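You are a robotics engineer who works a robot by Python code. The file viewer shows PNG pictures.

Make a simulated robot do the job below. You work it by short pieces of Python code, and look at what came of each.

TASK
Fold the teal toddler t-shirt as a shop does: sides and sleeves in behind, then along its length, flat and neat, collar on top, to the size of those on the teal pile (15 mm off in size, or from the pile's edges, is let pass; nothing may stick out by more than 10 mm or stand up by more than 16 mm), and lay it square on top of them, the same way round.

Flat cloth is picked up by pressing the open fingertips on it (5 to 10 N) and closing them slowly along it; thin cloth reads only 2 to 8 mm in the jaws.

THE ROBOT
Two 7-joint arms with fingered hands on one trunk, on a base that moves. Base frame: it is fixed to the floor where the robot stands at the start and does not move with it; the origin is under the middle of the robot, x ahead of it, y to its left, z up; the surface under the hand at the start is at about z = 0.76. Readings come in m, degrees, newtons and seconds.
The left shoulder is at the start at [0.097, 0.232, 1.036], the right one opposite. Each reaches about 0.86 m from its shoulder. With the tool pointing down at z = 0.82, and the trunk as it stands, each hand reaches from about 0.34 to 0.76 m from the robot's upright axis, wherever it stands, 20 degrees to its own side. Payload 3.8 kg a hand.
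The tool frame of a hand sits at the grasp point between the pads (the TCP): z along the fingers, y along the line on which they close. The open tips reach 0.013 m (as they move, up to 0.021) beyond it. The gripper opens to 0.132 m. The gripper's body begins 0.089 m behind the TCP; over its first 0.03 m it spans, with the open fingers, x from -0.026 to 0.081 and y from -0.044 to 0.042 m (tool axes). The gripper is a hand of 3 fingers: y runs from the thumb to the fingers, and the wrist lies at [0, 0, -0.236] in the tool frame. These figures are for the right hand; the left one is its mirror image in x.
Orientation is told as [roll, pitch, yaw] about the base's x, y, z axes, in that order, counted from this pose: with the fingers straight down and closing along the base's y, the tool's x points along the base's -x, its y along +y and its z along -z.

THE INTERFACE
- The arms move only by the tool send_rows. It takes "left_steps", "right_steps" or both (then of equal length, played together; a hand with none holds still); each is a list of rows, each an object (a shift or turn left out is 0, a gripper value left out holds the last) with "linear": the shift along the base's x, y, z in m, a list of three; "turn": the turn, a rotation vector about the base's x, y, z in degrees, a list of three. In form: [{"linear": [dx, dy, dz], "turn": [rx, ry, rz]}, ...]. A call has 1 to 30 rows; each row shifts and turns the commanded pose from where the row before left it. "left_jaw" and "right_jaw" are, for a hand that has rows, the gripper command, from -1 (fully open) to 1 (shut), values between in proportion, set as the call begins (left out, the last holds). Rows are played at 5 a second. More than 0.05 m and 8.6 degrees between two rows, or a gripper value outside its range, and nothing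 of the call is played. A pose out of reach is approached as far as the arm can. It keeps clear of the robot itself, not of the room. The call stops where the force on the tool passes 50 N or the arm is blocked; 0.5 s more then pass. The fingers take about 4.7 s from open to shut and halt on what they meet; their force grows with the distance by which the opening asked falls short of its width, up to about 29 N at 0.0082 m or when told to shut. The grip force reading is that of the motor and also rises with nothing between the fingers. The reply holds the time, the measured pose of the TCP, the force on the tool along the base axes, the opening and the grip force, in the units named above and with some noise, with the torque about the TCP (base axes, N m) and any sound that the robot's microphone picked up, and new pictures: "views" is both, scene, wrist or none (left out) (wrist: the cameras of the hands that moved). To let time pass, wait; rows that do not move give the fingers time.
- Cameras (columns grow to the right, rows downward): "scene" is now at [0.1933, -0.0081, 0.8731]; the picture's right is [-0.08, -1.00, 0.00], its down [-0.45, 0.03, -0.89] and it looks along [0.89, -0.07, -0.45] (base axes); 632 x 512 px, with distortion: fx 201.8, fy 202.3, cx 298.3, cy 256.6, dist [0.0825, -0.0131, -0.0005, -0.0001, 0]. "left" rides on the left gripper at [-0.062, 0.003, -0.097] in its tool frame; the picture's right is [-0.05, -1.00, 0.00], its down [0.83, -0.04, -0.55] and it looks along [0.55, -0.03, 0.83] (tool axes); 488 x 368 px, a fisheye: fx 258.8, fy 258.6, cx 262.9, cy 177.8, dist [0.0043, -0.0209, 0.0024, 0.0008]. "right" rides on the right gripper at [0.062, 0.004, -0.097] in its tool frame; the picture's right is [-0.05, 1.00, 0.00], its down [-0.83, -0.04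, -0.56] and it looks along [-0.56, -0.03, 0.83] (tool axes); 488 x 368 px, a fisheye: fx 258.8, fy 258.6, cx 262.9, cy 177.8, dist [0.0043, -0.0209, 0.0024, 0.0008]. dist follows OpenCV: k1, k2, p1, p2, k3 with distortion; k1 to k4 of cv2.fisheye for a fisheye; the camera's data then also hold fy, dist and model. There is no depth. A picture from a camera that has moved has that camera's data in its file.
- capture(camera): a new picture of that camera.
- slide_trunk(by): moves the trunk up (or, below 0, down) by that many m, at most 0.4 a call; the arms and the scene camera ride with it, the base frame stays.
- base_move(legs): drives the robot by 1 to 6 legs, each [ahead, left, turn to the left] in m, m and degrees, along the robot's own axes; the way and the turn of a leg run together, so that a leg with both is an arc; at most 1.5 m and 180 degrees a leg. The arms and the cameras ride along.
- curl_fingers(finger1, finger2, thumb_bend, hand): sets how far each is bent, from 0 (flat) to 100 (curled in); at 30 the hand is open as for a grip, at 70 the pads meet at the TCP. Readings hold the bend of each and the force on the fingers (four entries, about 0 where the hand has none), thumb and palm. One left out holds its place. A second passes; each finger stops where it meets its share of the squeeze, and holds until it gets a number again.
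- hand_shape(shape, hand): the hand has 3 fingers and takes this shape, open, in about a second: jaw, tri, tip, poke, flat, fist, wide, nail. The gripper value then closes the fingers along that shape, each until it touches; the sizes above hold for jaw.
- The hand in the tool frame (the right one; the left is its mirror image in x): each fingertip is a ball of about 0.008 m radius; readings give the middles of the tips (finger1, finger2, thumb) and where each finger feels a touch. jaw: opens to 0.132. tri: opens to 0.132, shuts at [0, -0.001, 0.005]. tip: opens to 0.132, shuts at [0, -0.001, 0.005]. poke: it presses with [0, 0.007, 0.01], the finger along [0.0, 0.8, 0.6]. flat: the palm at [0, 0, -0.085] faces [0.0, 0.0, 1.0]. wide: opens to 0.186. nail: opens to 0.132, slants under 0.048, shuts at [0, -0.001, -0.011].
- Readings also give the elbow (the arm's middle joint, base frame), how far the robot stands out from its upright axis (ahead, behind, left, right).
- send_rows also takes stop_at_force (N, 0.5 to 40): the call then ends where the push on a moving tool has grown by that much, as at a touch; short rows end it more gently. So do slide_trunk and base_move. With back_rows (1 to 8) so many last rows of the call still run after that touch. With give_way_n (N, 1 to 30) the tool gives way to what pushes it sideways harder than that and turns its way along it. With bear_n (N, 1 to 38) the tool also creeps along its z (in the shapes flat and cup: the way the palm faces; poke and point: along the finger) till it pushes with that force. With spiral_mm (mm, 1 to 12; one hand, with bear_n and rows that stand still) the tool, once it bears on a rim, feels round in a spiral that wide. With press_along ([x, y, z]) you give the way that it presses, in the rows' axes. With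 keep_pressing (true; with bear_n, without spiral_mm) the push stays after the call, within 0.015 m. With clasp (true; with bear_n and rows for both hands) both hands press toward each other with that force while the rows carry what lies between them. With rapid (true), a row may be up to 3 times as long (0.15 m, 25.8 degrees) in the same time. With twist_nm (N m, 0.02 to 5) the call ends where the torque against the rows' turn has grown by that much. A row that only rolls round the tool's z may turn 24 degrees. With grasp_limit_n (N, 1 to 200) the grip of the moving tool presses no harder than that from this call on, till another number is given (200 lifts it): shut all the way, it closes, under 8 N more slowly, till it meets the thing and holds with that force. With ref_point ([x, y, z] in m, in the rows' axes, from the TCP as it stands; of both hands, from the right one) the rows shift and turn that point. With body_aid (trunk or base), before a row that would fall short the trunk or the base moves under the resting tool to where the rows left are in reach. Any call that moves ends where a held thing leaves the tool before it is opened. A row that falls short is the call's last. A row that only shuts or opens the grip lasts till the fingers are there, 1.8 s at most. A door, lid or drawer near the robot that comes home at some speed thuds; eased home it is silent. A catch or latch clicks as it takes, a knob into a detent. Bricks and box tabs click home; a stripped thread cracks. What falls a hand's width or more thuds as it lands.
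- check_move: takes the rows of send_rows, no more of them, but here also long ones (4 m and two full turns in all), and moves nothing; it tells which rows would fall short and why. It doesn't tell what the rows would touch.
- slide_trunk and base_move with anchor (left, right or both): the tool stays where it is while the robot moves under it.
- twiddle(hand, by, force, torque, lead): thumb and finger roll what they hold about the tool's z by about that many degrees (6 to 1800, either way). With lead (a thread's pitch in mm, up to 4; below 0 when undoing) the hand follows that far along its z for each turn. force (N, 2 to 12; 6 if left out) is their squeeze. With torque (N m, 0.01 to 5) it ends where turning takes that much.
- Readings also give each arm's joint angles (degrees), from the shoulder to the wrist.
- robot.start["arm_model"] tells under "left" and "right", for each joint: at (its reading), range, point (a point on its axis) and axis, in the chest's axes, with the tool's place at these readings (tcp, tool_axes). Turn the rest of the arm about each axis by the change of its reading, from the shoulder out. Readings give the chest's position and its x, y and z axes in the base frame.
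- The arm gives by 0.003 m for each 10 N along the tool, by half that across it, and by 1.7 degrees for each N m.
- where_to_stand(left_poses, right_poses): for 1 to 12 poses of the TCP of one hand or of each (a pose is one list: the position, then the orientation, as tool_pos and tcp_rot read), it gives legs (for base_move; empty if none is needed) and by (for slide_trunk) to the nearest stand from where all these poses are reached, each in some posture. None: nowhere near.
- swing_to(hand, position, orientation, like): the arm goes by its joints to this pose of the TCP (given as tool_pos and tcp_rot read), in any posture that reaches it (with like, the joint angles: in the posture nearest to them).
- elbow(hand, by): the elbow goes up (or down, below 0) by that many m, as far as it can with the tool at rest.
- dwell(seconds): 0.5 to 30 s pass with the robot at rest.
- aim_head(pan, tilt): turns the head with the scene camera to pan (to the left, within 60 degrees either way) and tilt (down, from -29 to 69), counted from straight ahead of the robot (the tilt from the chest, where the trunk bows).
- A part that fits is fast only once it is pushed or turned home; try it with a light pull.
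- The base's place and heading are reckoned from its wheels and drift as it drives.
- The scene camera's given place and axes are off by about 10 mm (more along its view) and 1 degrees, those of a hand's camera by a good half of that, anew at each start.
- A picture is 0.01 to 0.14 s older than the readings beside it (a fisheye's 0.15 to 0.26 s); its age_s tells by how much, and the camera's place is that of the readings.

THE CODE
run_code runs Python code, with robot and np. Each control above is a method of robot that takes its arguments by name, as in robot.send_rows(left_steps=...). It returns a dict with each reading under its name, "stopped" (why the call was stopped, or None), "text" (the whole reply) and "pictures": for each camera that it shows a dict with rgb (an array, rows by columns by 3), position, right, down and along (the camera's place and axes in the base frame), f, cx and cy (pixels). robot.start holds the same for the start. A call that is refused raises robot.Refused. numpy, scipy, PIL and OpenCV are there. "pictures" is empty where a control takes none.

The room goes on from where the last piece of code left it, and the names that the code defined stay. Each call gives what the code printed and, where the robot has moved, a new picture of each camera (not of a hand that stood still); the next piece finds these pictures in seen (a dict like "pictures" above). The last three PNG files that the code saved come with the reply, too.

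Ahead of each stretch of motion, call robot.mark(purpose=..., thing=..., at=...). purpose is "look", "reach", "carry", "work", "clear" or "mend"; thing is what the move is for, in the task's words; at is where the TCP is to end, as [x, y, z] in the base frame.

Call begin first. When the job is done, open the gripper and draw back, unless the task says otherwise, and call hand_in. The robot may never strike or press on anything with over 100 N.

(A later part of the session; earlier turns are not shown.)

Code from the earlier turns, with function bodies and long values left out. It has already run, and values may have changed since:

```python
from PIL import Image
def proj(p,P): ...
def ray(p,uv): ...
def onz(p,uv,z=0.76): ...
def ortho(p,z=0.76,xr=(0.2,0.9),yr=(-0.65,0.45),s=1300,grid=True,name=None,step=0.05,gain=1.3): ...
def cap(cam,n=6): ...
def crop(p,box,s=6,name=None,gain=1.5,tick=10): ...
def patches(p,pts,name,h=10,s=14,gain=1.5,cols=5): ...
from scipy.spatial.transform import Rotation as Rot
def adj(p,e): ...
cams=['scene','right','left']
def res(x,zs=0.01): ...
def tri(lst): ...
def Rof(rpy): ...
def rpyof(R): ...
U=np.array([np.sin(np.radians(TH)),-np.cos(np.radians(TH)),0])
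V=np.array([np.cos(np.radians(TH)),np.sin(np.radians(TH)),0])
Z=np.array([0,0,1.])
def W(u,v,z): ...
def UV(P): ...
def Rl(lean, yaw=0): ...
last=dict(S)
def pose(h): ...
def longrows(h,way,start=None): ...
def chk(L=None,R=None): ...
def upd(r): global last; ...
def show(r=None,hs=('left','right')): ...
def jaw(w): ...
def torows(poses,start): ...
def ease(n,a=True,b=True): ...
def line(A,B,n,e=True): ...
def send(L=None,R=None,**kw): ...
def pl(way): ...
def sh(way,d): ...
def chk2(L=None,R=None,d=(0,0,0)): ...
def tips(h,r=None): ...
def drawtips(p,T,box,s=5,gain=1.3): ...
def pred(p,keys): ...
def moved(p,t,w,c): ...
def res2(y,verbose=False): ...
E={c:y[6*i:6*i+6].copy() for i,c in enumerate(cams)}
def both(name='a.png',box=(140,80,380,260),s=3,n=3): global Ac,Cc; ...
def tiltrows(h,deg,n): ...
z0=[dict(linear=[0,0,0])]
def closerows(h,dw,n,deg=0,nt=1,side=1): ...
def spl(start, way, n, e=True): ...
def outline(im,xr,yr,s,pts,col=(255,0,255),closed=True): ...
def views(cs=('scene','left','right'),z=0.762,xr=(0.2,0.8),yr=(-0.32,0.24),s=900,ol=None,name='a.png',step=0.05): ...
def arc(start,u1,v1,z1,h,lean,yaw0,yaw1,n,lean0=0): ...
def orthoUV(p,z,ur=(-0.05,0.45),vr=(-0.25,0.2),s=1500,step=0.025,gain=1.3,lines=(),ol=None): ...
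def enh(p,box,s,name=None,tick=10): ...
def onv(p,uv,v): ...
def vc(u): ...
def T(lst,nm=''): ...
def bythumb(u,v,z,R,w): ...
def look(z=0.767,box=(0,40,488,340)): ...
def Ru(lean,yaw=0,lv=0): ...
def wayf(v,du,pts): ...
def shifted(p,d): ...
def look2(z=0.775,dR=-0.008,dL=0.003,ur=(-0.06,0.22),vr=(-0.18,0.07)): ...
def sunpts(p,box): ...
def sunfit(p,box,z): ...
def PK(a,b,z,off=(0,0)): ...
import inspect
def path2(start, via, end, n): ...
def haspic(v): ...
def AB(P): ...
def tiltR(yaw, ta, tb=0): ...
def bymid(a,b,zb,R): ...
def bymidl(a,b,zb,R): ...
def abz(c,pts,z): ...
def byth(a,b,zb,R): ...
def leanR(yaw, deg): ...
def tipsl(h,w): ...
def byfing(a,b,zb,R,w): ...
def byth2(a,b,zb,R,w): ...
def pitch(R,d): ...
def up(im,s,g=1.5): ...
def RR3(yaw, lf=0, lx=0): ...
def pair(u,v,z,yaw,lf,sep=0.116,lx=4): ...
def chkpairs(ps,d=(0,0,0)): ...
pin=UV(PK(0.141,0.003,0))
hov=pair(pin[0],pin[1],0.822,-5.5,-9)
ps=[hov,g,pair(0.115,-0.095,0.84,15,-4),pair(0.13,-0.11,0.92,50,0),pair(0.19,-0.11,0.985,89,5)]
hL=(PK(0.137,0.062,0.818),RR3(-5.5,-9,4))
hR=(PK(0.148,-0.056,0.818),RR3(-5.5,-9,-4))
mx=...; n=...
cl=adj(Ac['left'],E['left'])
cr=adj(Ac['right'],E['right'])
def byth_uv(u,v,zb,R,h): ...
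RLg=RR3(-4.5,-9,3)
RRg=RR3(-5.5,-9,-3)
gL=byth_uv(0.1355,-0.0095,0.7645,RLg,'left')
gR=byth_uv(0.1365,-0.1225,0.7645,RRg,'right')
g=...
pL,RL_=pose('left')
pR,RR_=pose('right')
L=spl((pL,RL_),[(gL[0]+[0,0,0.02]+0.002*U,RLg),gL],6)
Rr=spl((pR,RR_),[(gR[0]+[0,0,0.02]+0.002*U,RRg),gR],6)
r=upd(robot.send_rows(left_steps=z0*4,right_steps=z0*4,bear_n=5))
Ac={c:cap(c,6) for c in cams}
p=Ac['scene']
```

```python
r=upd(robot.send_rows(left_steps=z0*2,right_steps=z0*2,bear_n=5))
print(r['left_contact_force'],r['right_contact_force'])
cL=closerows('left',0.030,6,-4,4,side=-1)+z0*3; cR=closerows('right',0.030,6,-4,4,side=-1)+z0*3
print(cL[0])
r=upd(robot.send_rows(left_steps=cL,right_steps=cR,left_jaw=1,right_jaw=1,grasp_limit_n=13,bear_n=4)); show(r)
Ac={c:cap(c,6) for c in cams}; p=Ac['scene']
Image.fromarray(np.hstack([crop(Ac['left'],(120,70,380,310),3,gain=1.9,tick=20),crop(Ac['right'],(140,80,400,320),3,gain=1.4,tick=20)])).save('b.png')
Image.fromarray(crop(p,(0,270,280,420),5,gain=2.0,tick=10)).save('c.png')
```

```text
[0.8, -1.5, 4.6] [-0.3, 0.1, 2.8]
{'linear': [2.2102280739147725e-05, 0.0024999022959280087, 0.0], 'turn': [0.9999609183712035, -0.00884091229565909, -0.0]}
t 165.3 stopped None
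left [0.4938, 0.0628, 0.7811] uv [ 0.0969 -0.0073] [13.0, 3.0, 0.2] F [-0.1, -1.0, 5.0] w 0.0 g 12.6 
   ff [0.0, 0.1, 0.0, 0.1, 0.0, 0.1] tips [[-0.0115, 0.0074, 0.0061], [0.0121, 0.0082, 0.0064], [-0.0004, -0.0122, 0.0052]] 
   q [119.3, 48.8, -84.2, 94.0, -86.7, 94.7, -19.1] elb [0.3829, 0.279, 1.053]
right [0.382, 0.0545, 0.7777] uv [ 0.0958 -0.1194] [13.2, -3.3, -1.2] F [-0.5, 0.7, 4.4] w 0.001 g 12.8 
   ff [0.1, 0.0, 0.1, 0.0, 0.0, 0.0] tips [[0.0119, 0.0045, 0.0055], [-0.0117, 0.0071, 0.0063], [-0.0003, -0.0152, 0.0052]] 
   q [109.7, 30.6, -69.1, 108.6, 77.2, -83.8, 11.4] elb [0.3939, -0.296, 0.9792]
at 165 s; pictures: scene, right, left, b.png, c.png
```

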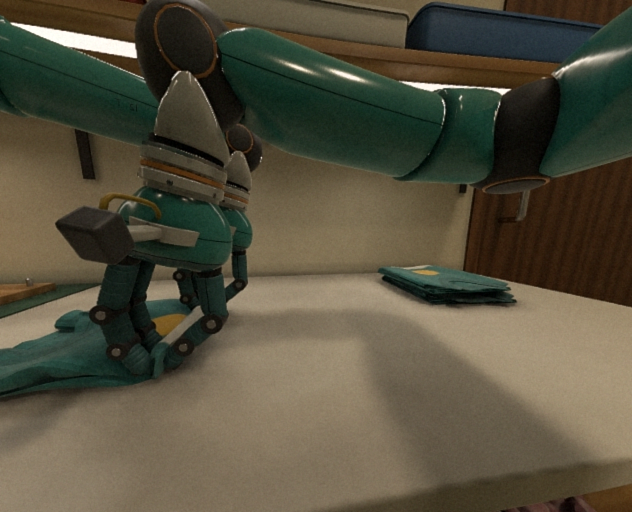

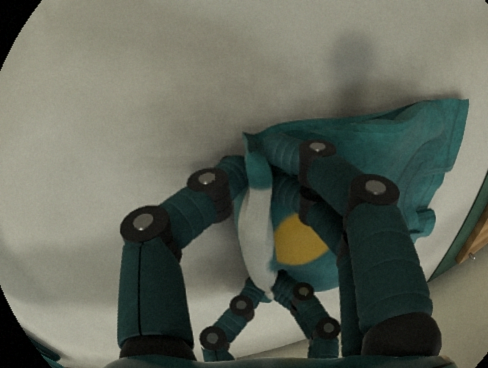

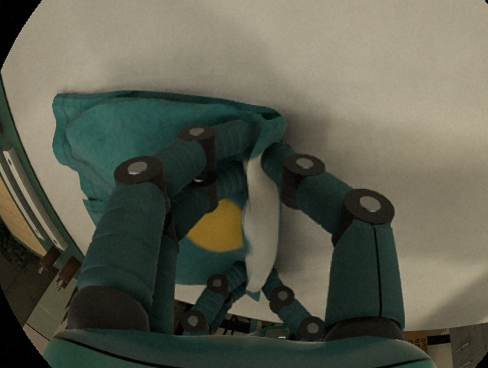

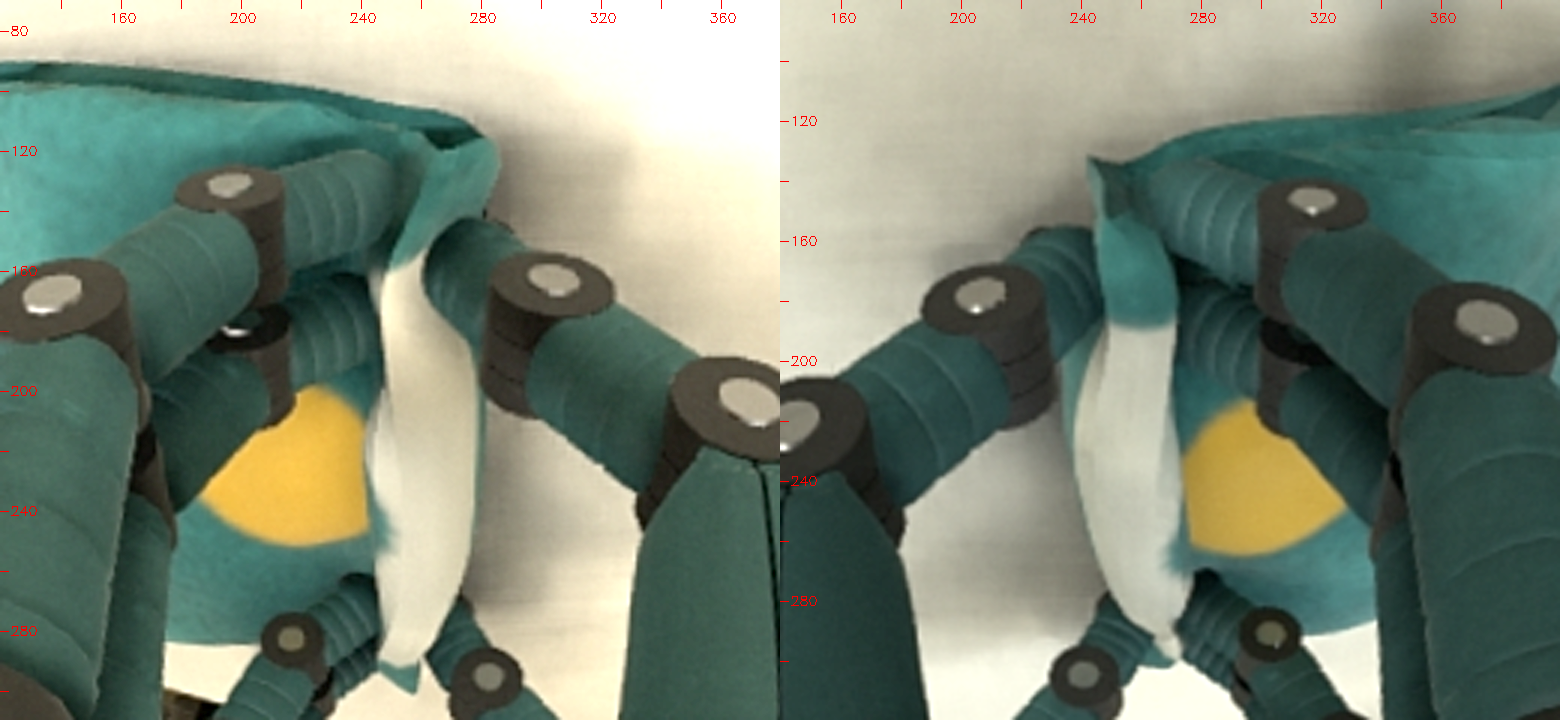

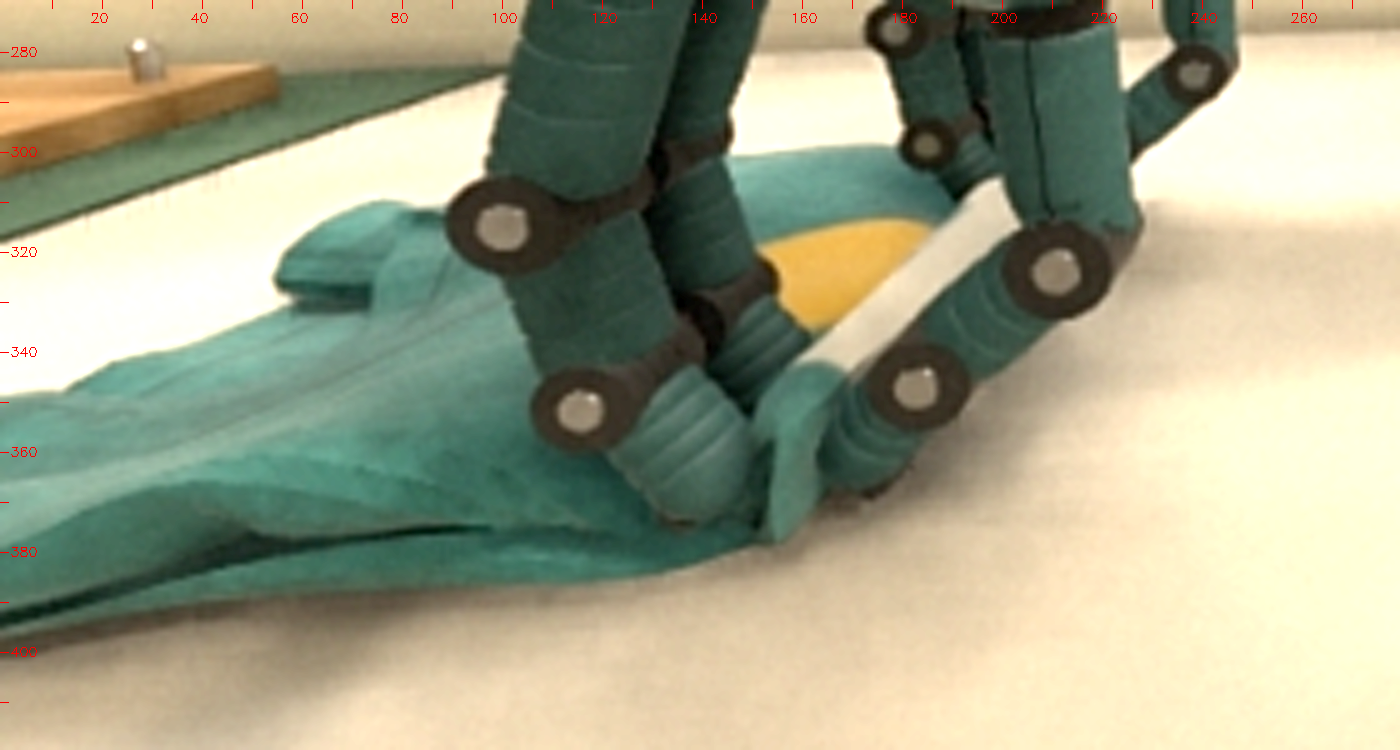

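```python
def offR(yaw): t=np.clip((yaw+5)/94,0,1); return (0.009+0.003*t)*U+(0.004+0.004*t)*V
SEP=0.115
def pr(u,v,z,yaw,lf,sep=None,lx=3,dz=0.0):
    l,r_=pair(u,v,z,yaw,lf,sep or SEP,lx)
    return (l[0]+[0,0,dz/2],l[1]),(r_[0]+offR(yaw)-[0,0,dz/2],r_[1])
from scipy.interpolate import PchipInterpolator
def prpath(keys,n,e=True):
    K=np.array(keys,float)
    s=np.r_[0,np.cumsum(np.sqrt((np.diff(K[:,:3],axis=0)**2).sum(1)+(np.diff(K[:,3])*0.0015)**2+(np.diff(K[:,4])*0.001)**2))]; s/=s[-1]
    f=PchipInterpolator(s,K); t=np.clip(ease(n),0,1) if e else np.arange(1,n+1)/n
    Q=[pr(*f(a)) for a in t]; return [q[0] for q in Q],[q[1] for q in Q]
k0=(0.092,-0.0655,0.7795,-5,-13)
a,b=pr(*k0); print(a[0]-pose('left')[0],b[0]-pose('right')[0],rpyof(a[1]),rpyof(b[1]))
keys=[k0,(0.092,-0.072,0.805,-2,-11),(0.090,-0.097,0.838,6,-7),(0.088,-0.112,0.872,17,-4)]
L,Rr=prpath(keys,11)
for q in L: 
    wv=UV(q[0]-0.236*q[1][:,2]); print(np.round([wv[1],q[0][2]+0.277],3),end=' ')
chk2(L[2::2],Rr[2::2])
robot.mark(purpose='carry',thing='folded teal toddler t-shirt (to the teal pile)',at=[float(a) for a in W(0.572,0.156,0.812)])
r=send(L,Rr); show(r); KC=keys[-1]
Ac={c:cap(c,5) for c in cams}; p=Ac['scene']
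Image.fromarray(np.hstack([crop(Ac['left'],(40,20,400,330),2.2,gain=1.9,tick=20),crop(Ac['right'],(120,20,480,330),2.2,gain=1.4,tick=20)])).save('b.png')
Image.fromarray(crop(p,(0,200,320,440),4.2,gain=2.0,tick=20)).save('c.png')
```

```text
[-0.00087227 -0.00015895 -0.0016    ] [ 6.67501642e-04 -9.12536928e-05  1.80000000e-03] [13.   3.  -0.2] [13.  -3.  -0.2]
[-1.000e-03  1.063e+00] [-0.002  1.071] [-0.004  1.08 ] [-0.007  1.09 ] [-0.014  1.099] [-0.021  1.109] [-0.026  1.119] [-0.031  1.128] [-0.035  1.137] [-0.038  1.144] [-0.04   1.149]    every row is in reach
t 168.0 stopped None
left [0.4428, 0.0848, 0.8705] uv [ 0.0707 -0.0563] [4.1, 3.1, 21.9] F [0.5, -0.6, 0.3] w 0.0 g 12.8 
   ff [0.1, 0.0, 0.0, 0.0, 0.0, 0.1] tips [[-0.0126, 0.006, 0.0044], [0.012, 0.0078, 0.0055], [-0.0004, -0.0122, 0.0052]] 
   q [123.0, 64.1, -75.4, 108.8, -74.4, 94.9, 4.6] elb [0.345, 0.3489, 1.0941]
right [0.3418, 0.0314, 0.8696] uv [ 0.1155 -0.1614] [3.8, -2.6, 21.9] F [0.3, 0.0, -0.3] w 0.0005 g 13.0 
   ff [0.1, 0.0, 0.0, 0.0, 0.0, 0.0] tips [[0.0114, 0.0039, 0.0059], [-0.0122, 0.0062, 0.006], [-0.0003, -0.0152, 0.0052]] 
   q [120.7, 29.6, -62.8, 110.1, 93.7, -97.2, -4.9] elb [0.3971, -0.2741, 1.0441]
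at 168 s; pictures: scene, right, left, b.png, c.png
```

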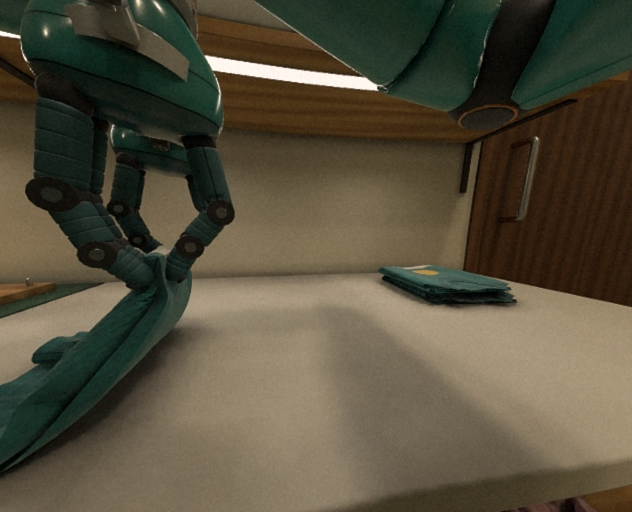

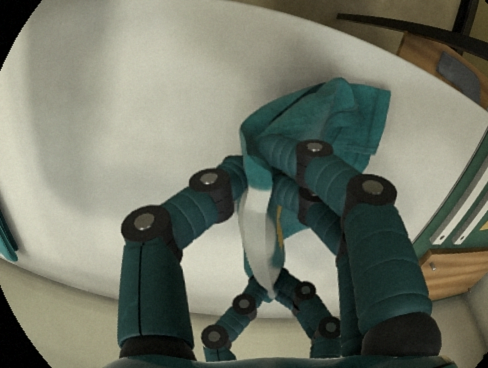

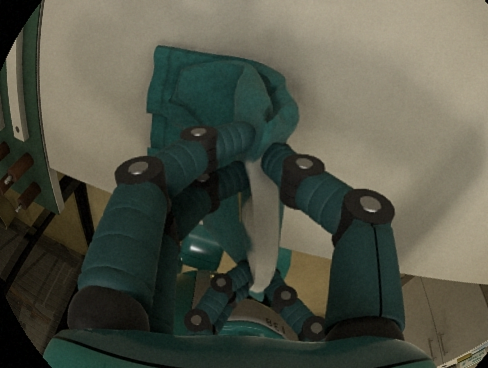

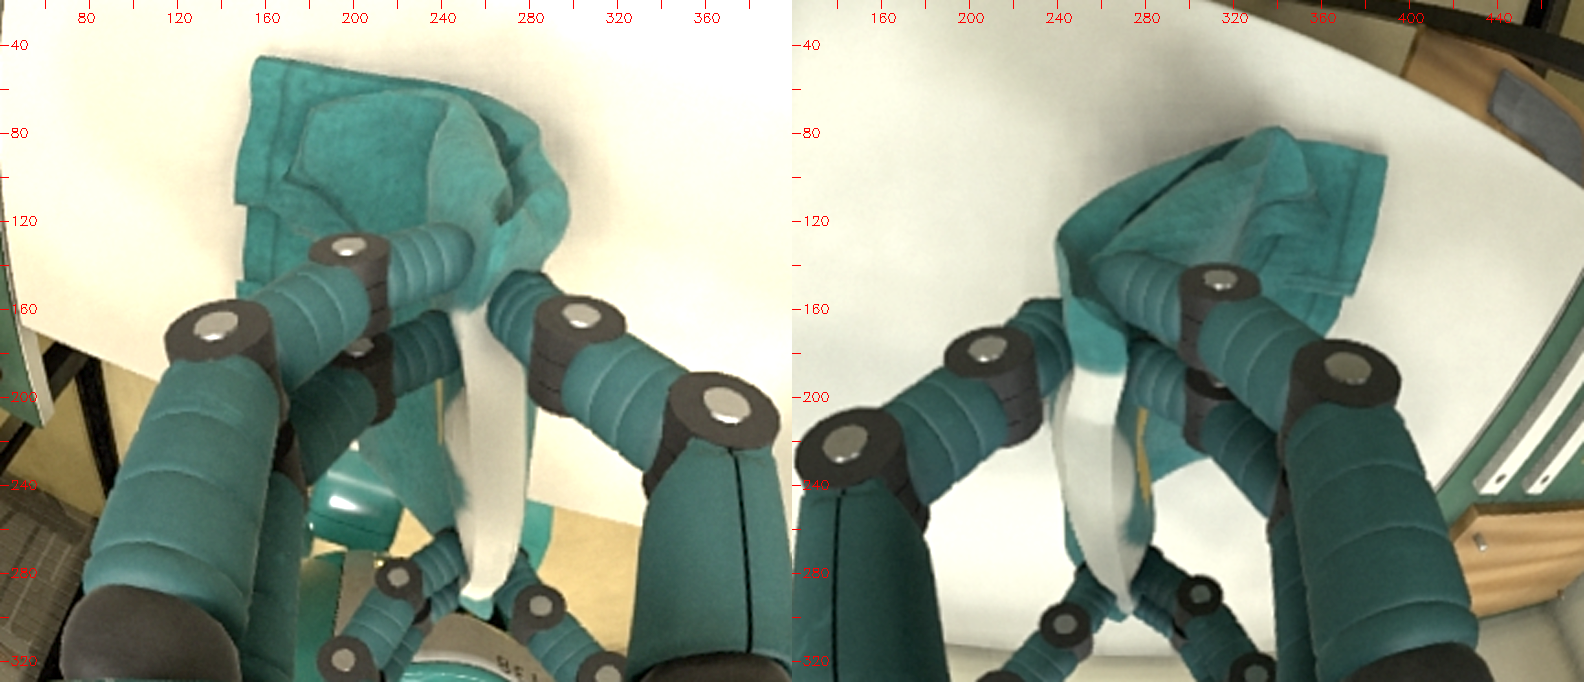

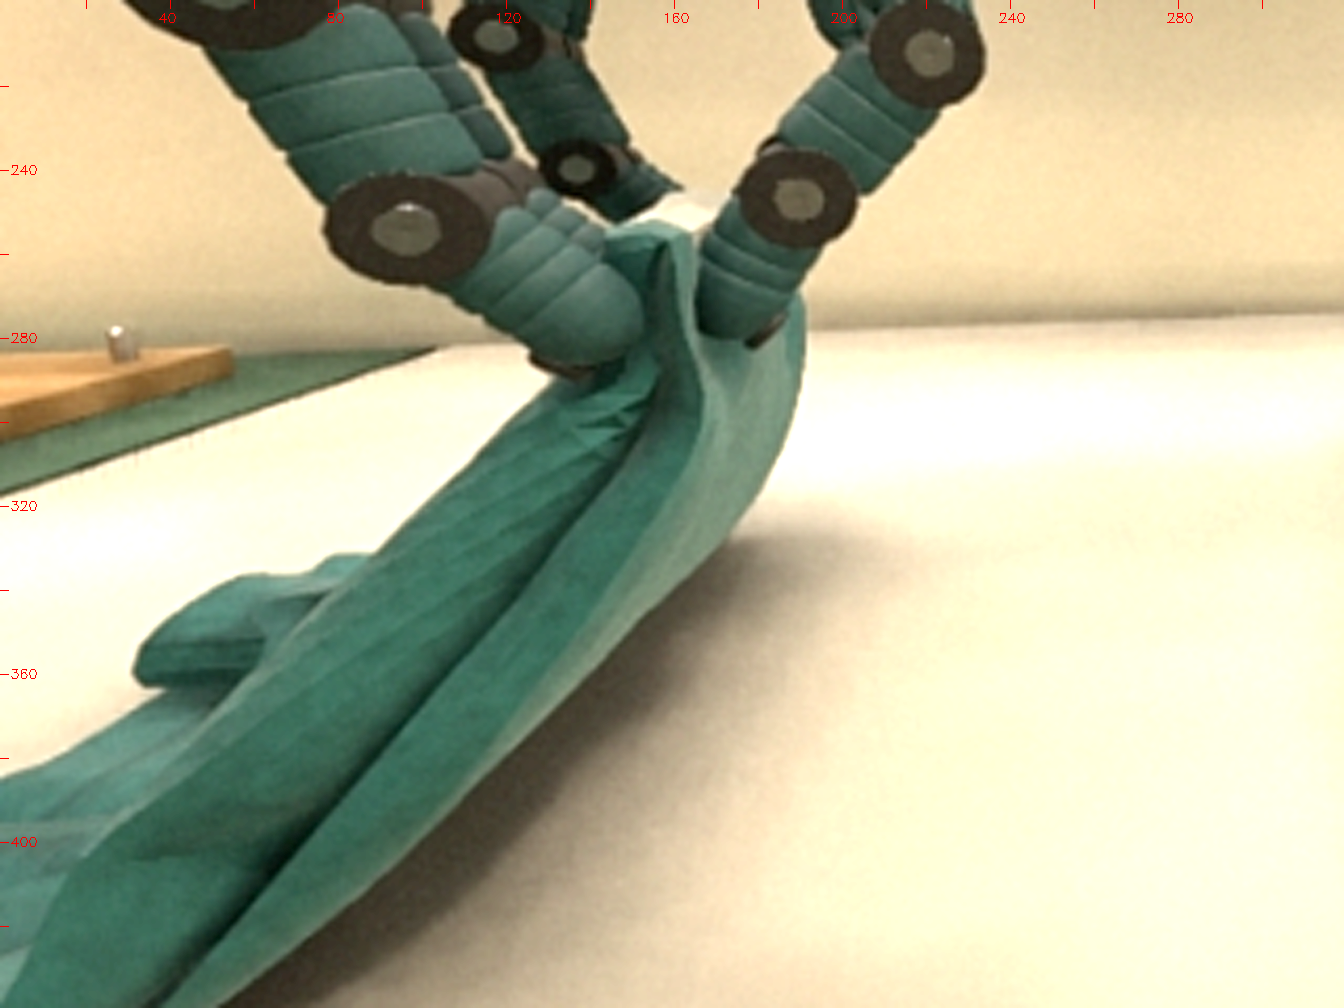

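```python
keys=[KC,(0.10,-0.116,0.925,36,-2),(0.15,-0.114,0.972,64,1),(0.232,-0.11,0.988,89,4)]
L,Rr=prpath(keys,17)
chk2(L[1::3]+[L[-1]],Rr[1::3]+[Rr[-1]])
r=send(L,Rr); show(r); KC=keys[-1]
Ac={c:cap(c,5) for c in cams}; p=Ac['scene']
Image.fromarray(np.hstack([crop(Ac['left'],(40,20,460,330),1.9,gain=1.9,tick=20),crop(Ac['right'],(40,20,460,330),1.9,gain=1.4,tick=20)])).save('b.png')
Image.fromarray(crop(p,(160,60,500,400),3.5,gain=2.2,tick=20)).save('c.png')
```

```text
every row is in reach
t 171.9 stopped None
left [0.3999, -0.0236, 0.9876] uv [ 0.1752 -0.1081] [-4.1, 3.3, 93.9] F [0.3, -0.1, 0.1] w 0.0 g 13.3 
   ff [0.0, 0.1, 0.0, 0.1, 0.0, 0.0] tips [[-0.012, 0.0048, 0.005], [0.0123, 0.0059, 0.0056], [-0.0004, -0.0122, 0.0052]] 
   q [144.3, 55.0, -77.0, 108.8, -64.6, 90.8, 90.9] elb [0.3409, 0.2828, 1.1881]
right [0.4159, -0.1487, 0.988] uv [ 0.3012 -0.1027] [-4.1, -3.1, 93.7] F [-0.4, 0.9, -0.4] w 0.0005 g 12.9 
   ff [0.0, 0.0, 0.1, 0.1, 0.0, 0.1] tips [[0.0114, 0.0039, 0.0059], [-0.0122, 0.0062, 0.006], [0.0, -0.0139, 0.0042]] 
   q [126.9, 62.4, -56.8, 111.9, 109.7, -104.0, -100.5] elb [0.343, -0.4381, 1.121]
at 173 s; pictures: scene, right, left, b.png, c.png
```

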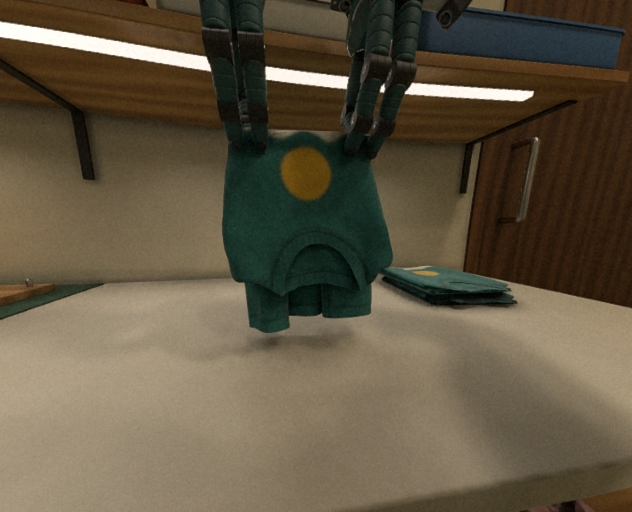

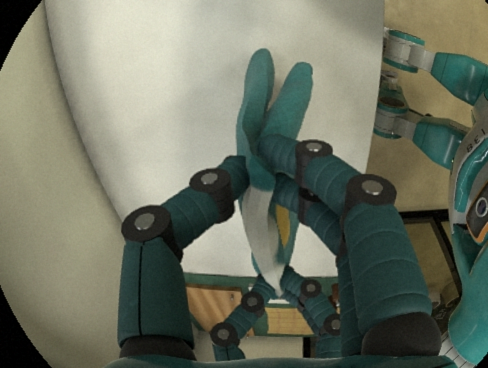

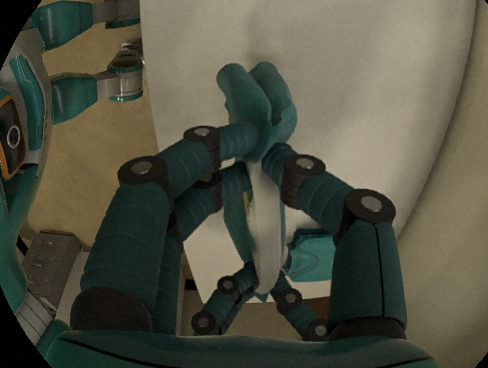

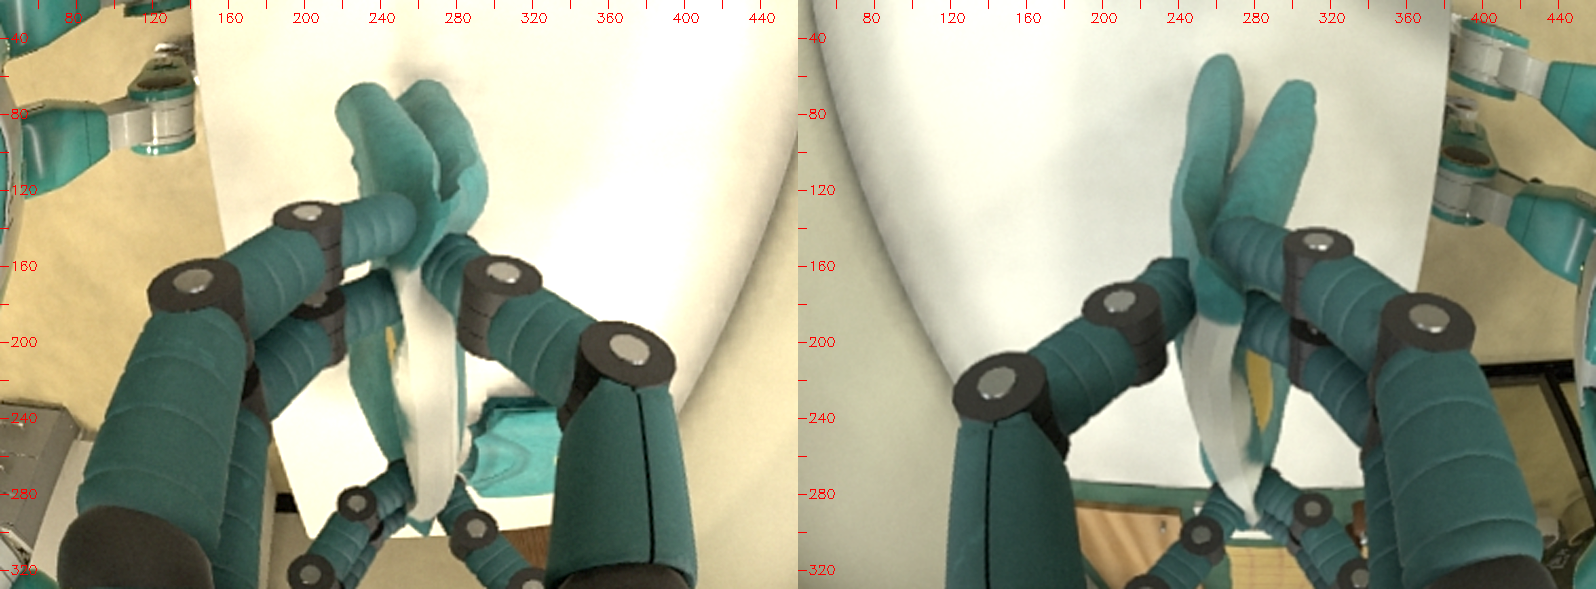

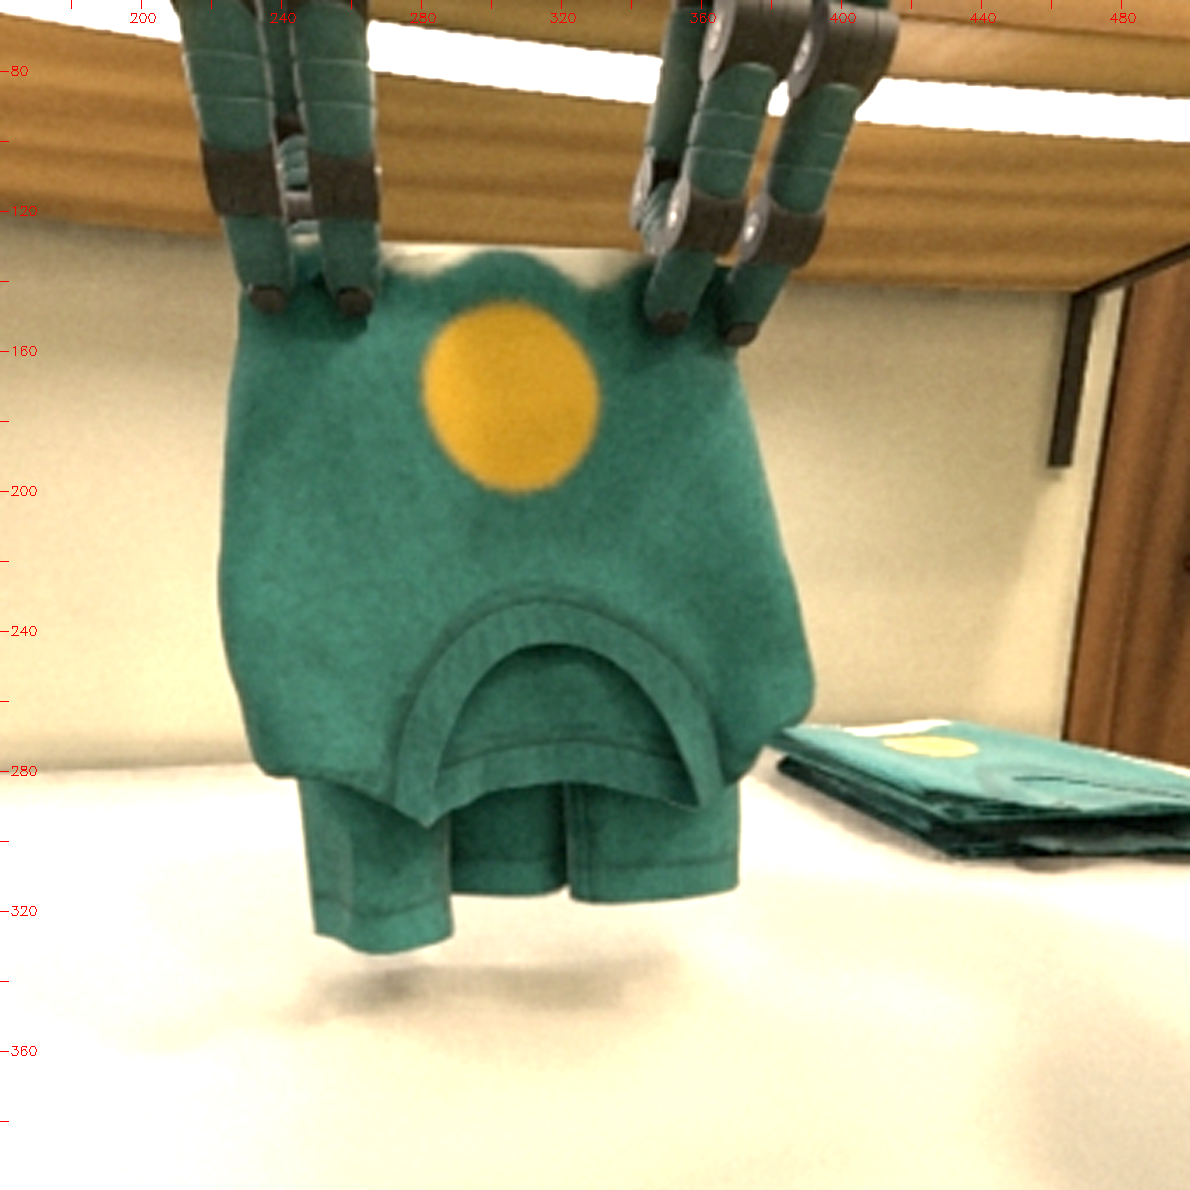

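```python
print(UV(pose('left')[0]),UV(pose('right')[0]))
r=upd(robot.base_move(legs=[[0.052,-0.335,0]])); show(r); print(r['robot x, y, heading'],r['stands out'])
Ac={c:cap(c,6) for c in cams}; p=Ac['scene']
Image.fromarray(np.hstack([crop(Ac['left'],(100,20,480,330),2.1,gain=1.7,tick=20),crop(Ac['right'],(20,20,400,330),2.1,gain=1.3,tick=20)])).save('b.png')
Image.fromarray(crop(p,(140,60,480,400),3.5,gain=2.2,tick=20)).save('c.png')
```

```text
[ 0.17516568 -0.10813674] [ 0.30116578 -0.10266095]
t 176.3 stopped None
left [0.4479, -0.3584, 0.9877] uv [ 0.5128 -0.0883] [-4.1, 3.3, 93.6] F [0.0, -0.6, 0.1] w 0.0 g 13.1 
   ff [0.0, 0.0, 0.0, 0.0, 0.0, 0.0] tips [[-0.012, 0.0048, 0.005], [0.0123, 0.0059, 0.0056], [-0.0004, -0.0122, 0.0052]] 
   q [144.2, 55.2, -76.9, 109.0, -64.6, 90.8, 90.8] elb [0.3899, -0.0523, 1.188]
right [0.4634, -0.4844, 0.9877] uv [ 0.6397 -0.0834] [-4.1, -3.1, 93.5] F [-0.5, 1.0, -0.3] w 0.0005 g 13.2 
   ff [0.0, 0.0, 0.0, 0.0, 0.0, 0.0] tips [[0.0114, 0.0039, 0.0059], [-0.0122, 0.0062, 0.006], [0.0, -0.0139, 0.0042]] 
   q [126.9, 62.5, -56.9, 112.1, 109.7, -104.0, -100.4] elb [0.3911, -0.774, 1.1211]
[0.0243, -0.3868, 0.0] [0.49, 0.28, 0.39, 0.46]
at 177 s; pictures: scene, right, left, b.png, c.png
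```

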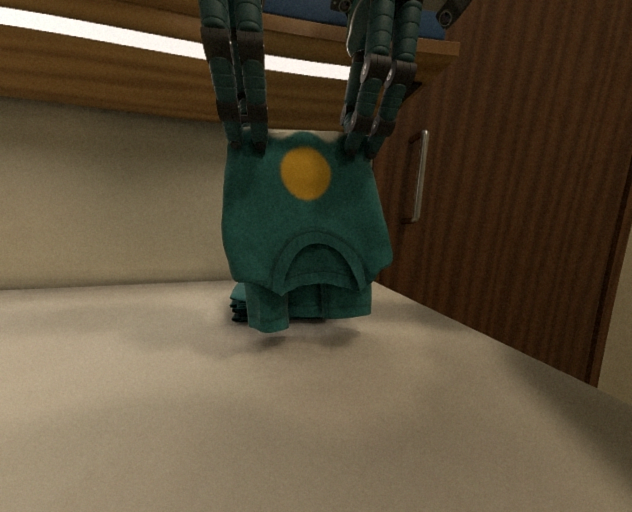

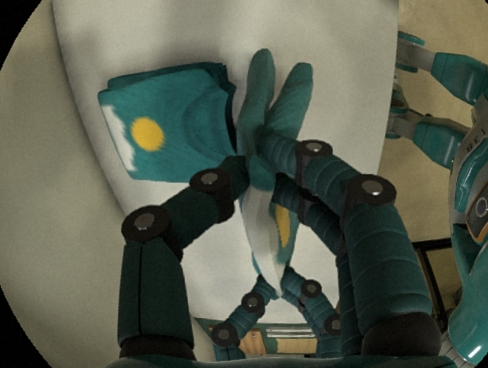

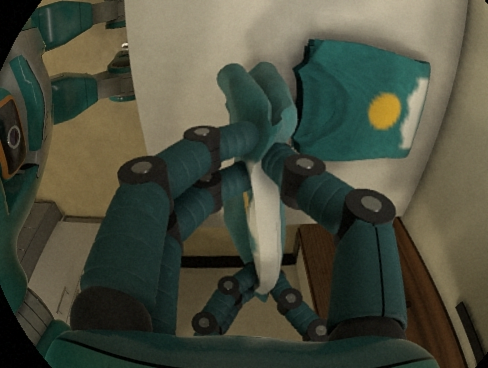

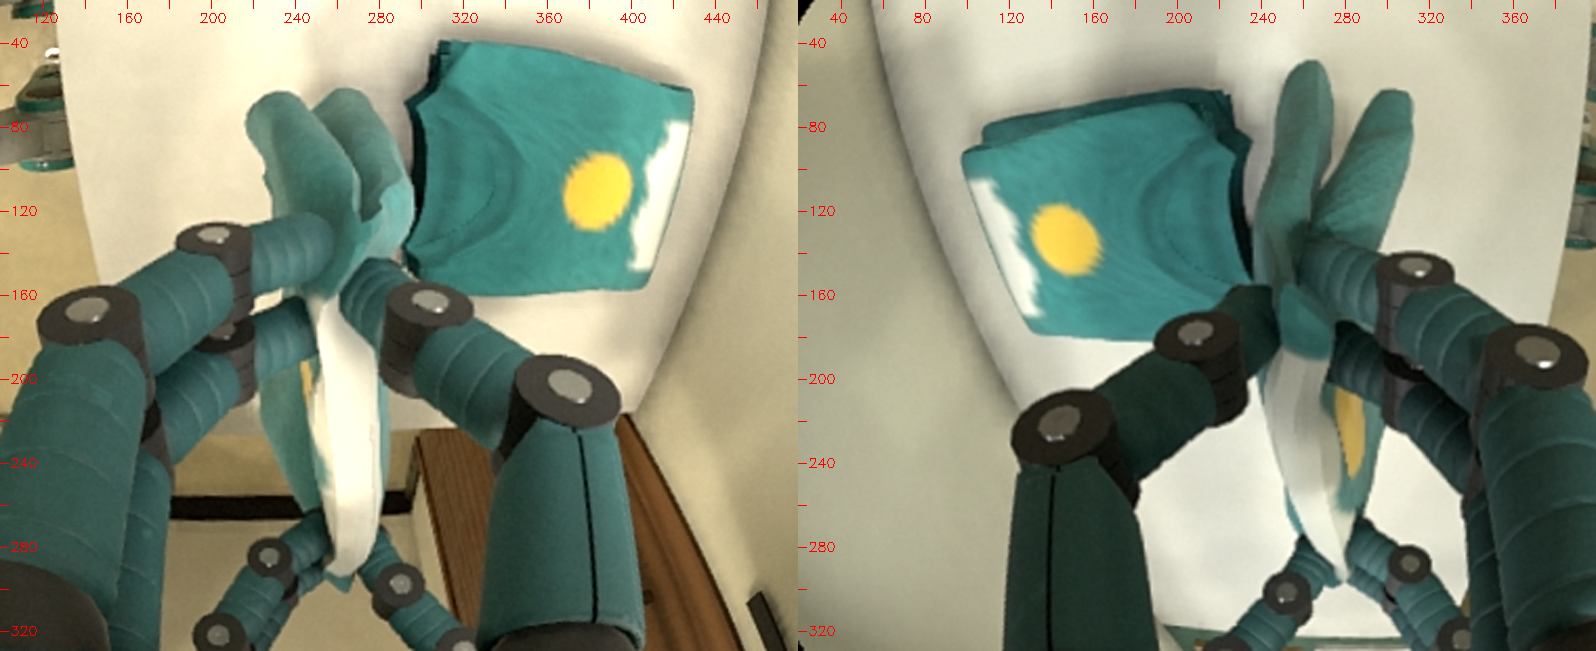

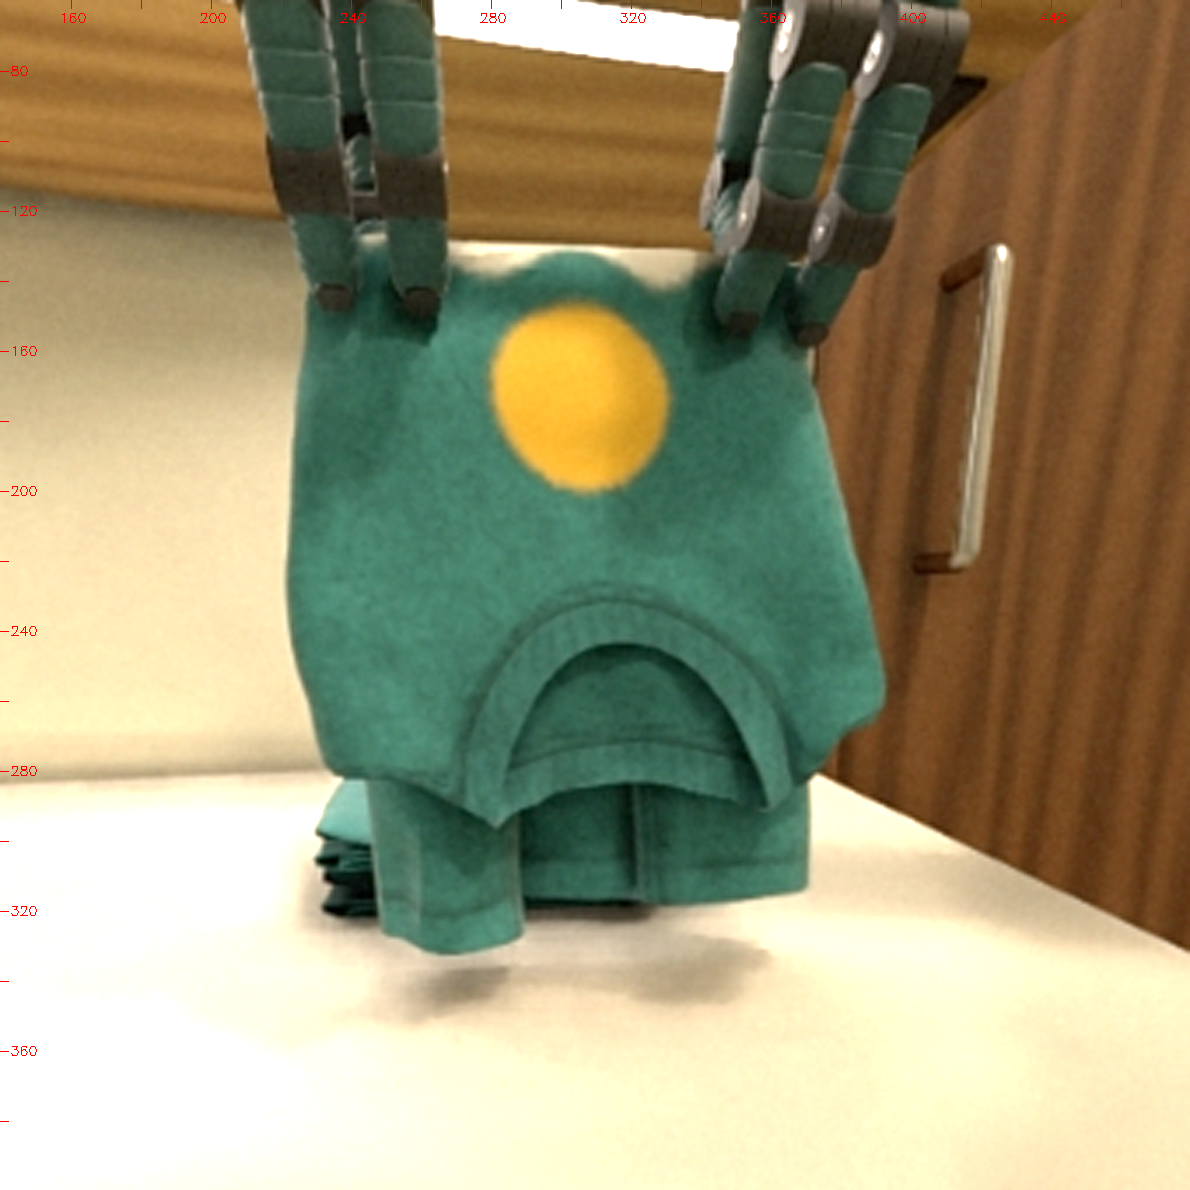

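```python
Ac={c:cap(c,10) for c in cams}; p=Ac['scene']
cl=adj(Ac['left'],E['left']); cr=adj(Ac['right'],E['right']); cs=adj(p,E['scene'])
PV=dict(cl=cl,cr=cr,cs=cs)
Image.fromarray(np.hstack([orthoUV(c,0.792,vr=(-0.08,0.28),s=2700,ur=(0.44,0.72),gain=g) for c,g in ((cl,1.8),(cr,1.4))])).save('a.png')
Image.fromarray(np.hstack([crop(Ac['left'],(285,30,440,170),5,gain=1.8,tick=10),crop(Ac['right'],(90,50,245,190),5,gain=1.4,tick=10)])).save('b.png')
for z in (0.785,0.792,0.80):
    print(z,sunfit(cl,(360,85,405,135),z),sunfit(cr,(125,110,170,155),z))
print(cl['position'],UV(cl['position']),cr['position'],UV(cr['position']),UV(cs['position']),cs['position'])
```

```text
0.785 [562.1 108.2  53.   55.5  95.8] [568.  107.4  51.9  54.5 101.7]
0.792 [559.4 103.6  51.8  54.2  95.8] [571.4 102.8  50.7  53.2 101.7]
0.8 [556.3  98.4  50.4  52.8  95.8] [575.3  97.6  49.4  51.8 101.7]
[ 0.43641666 -0.28845139  1.0928596 ] [ 0.44214383 -0.09391033] [ 0.46046882 -0.56169495  1.089829  ] [ 0.71644172 -0.09280697] [ 0.53276486 -0.31084357] [ 0.22782721 -0.3969071   0.89925864]
at 177 s; pictures: a.png, b.png
```

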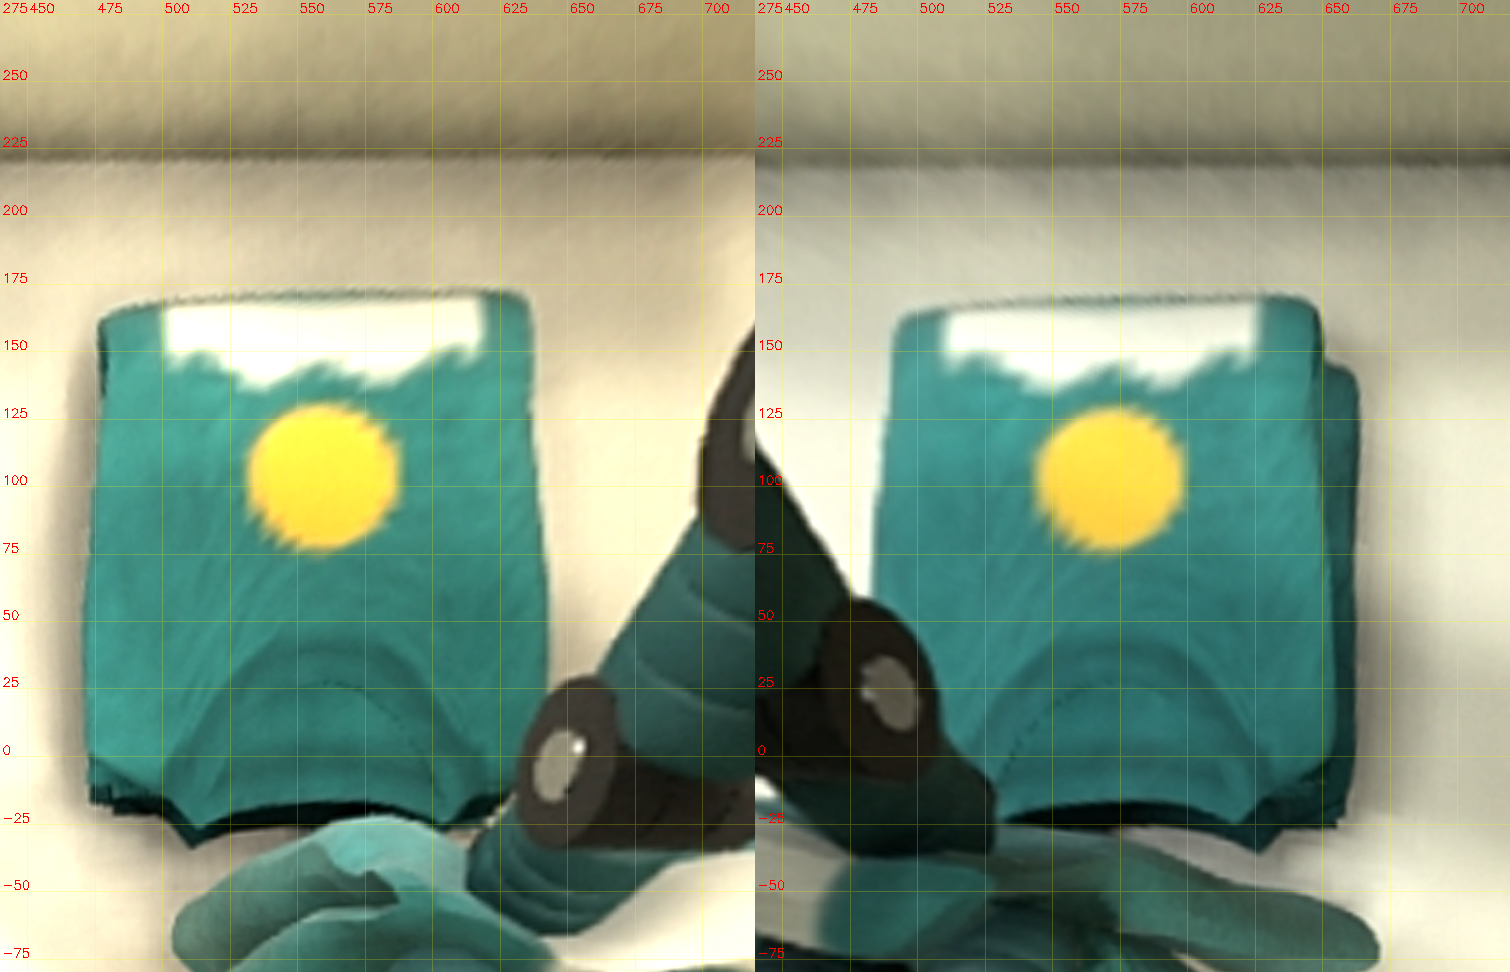

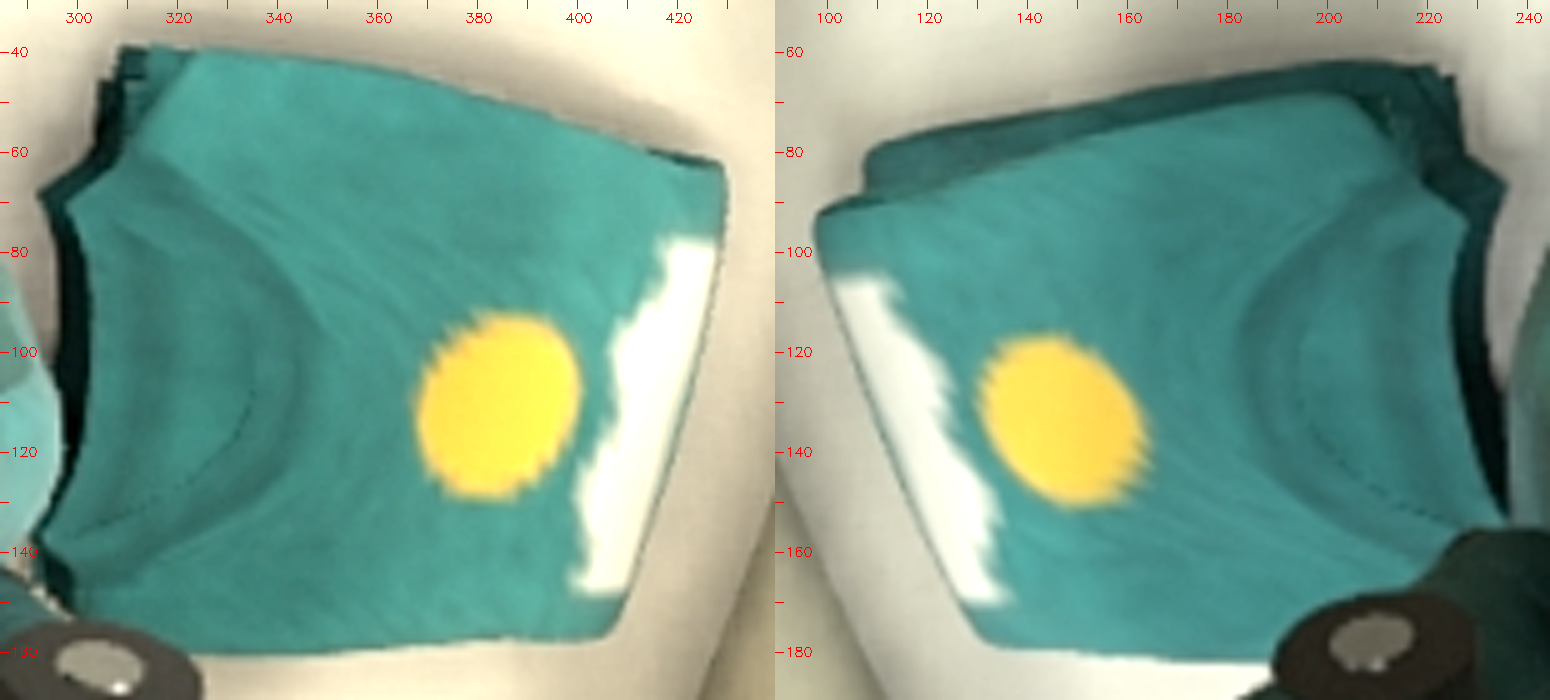

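```python
Image.fromarray(np.hstack([drawtips(cl,tips('right'),(200,250,330,335),6,1.7),drawtips(cr,tips('left'),(210,250,340,335),6,1.4)])).save('a.png')
Image.fromarray(drawtips(cs,np.vstack([tips('left'),tips('right')]),(210,100,410,175),7,2.2)).save('b.png')
for z in (0.80,0.807,0.815):
    print(z,np.round(UV(onz(cs,np.array([(250,326),(268,332),(289,326),(305,315),(345,317),(370,313)],float),z))*1000).tolist())
for z in (0.832,0.84,0.848):
    print(z,np.round(UV(onz(cs,np.array([(282,295),(360,290),(233,280),(391,264)],float),z))*1000).tolist())
print('pile near-left bottom',np.round(UV(onz(cs,np.array([(233,321),(320,319)],float),0.76))*1000).tolist())
```

```text
0.8 [[516.0, -110.0], [534.0, -125.0], [555.0, -116.0], [576.0, -93.0], [620.0, -104.0], [653.0, -98.0]]
0.807 [[517.0, -124.0], [534.0, -138.0], [553.0, -130.0], [573.0, -108.0], [614.0, -119.0], [645.0, -113.0]]
0.815 [[518.0, -140.0], [534.0, -153.0], [552.0, -146.0], [570.0, -126.0], [607.0, -136.0], [635.0, -130.0]]
0.832 [[548.0, -114.0], [634.0, -109.0], [491.0, -45.0], [765.0, 35.0]]
0.84 [[546.0, -137.0], [622.0, -133.0], [496.0, -76.0], [738.0, -6.0]]
0.848 [[545.0, -161.0], [610.0, -157.0], [501.0, -108.0], [710.0, -47.0]]
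pile near-left bottom [[483.0, -8.0], [614.0, -23.0]]
at 177 s; pictures: a.png, b.png
```

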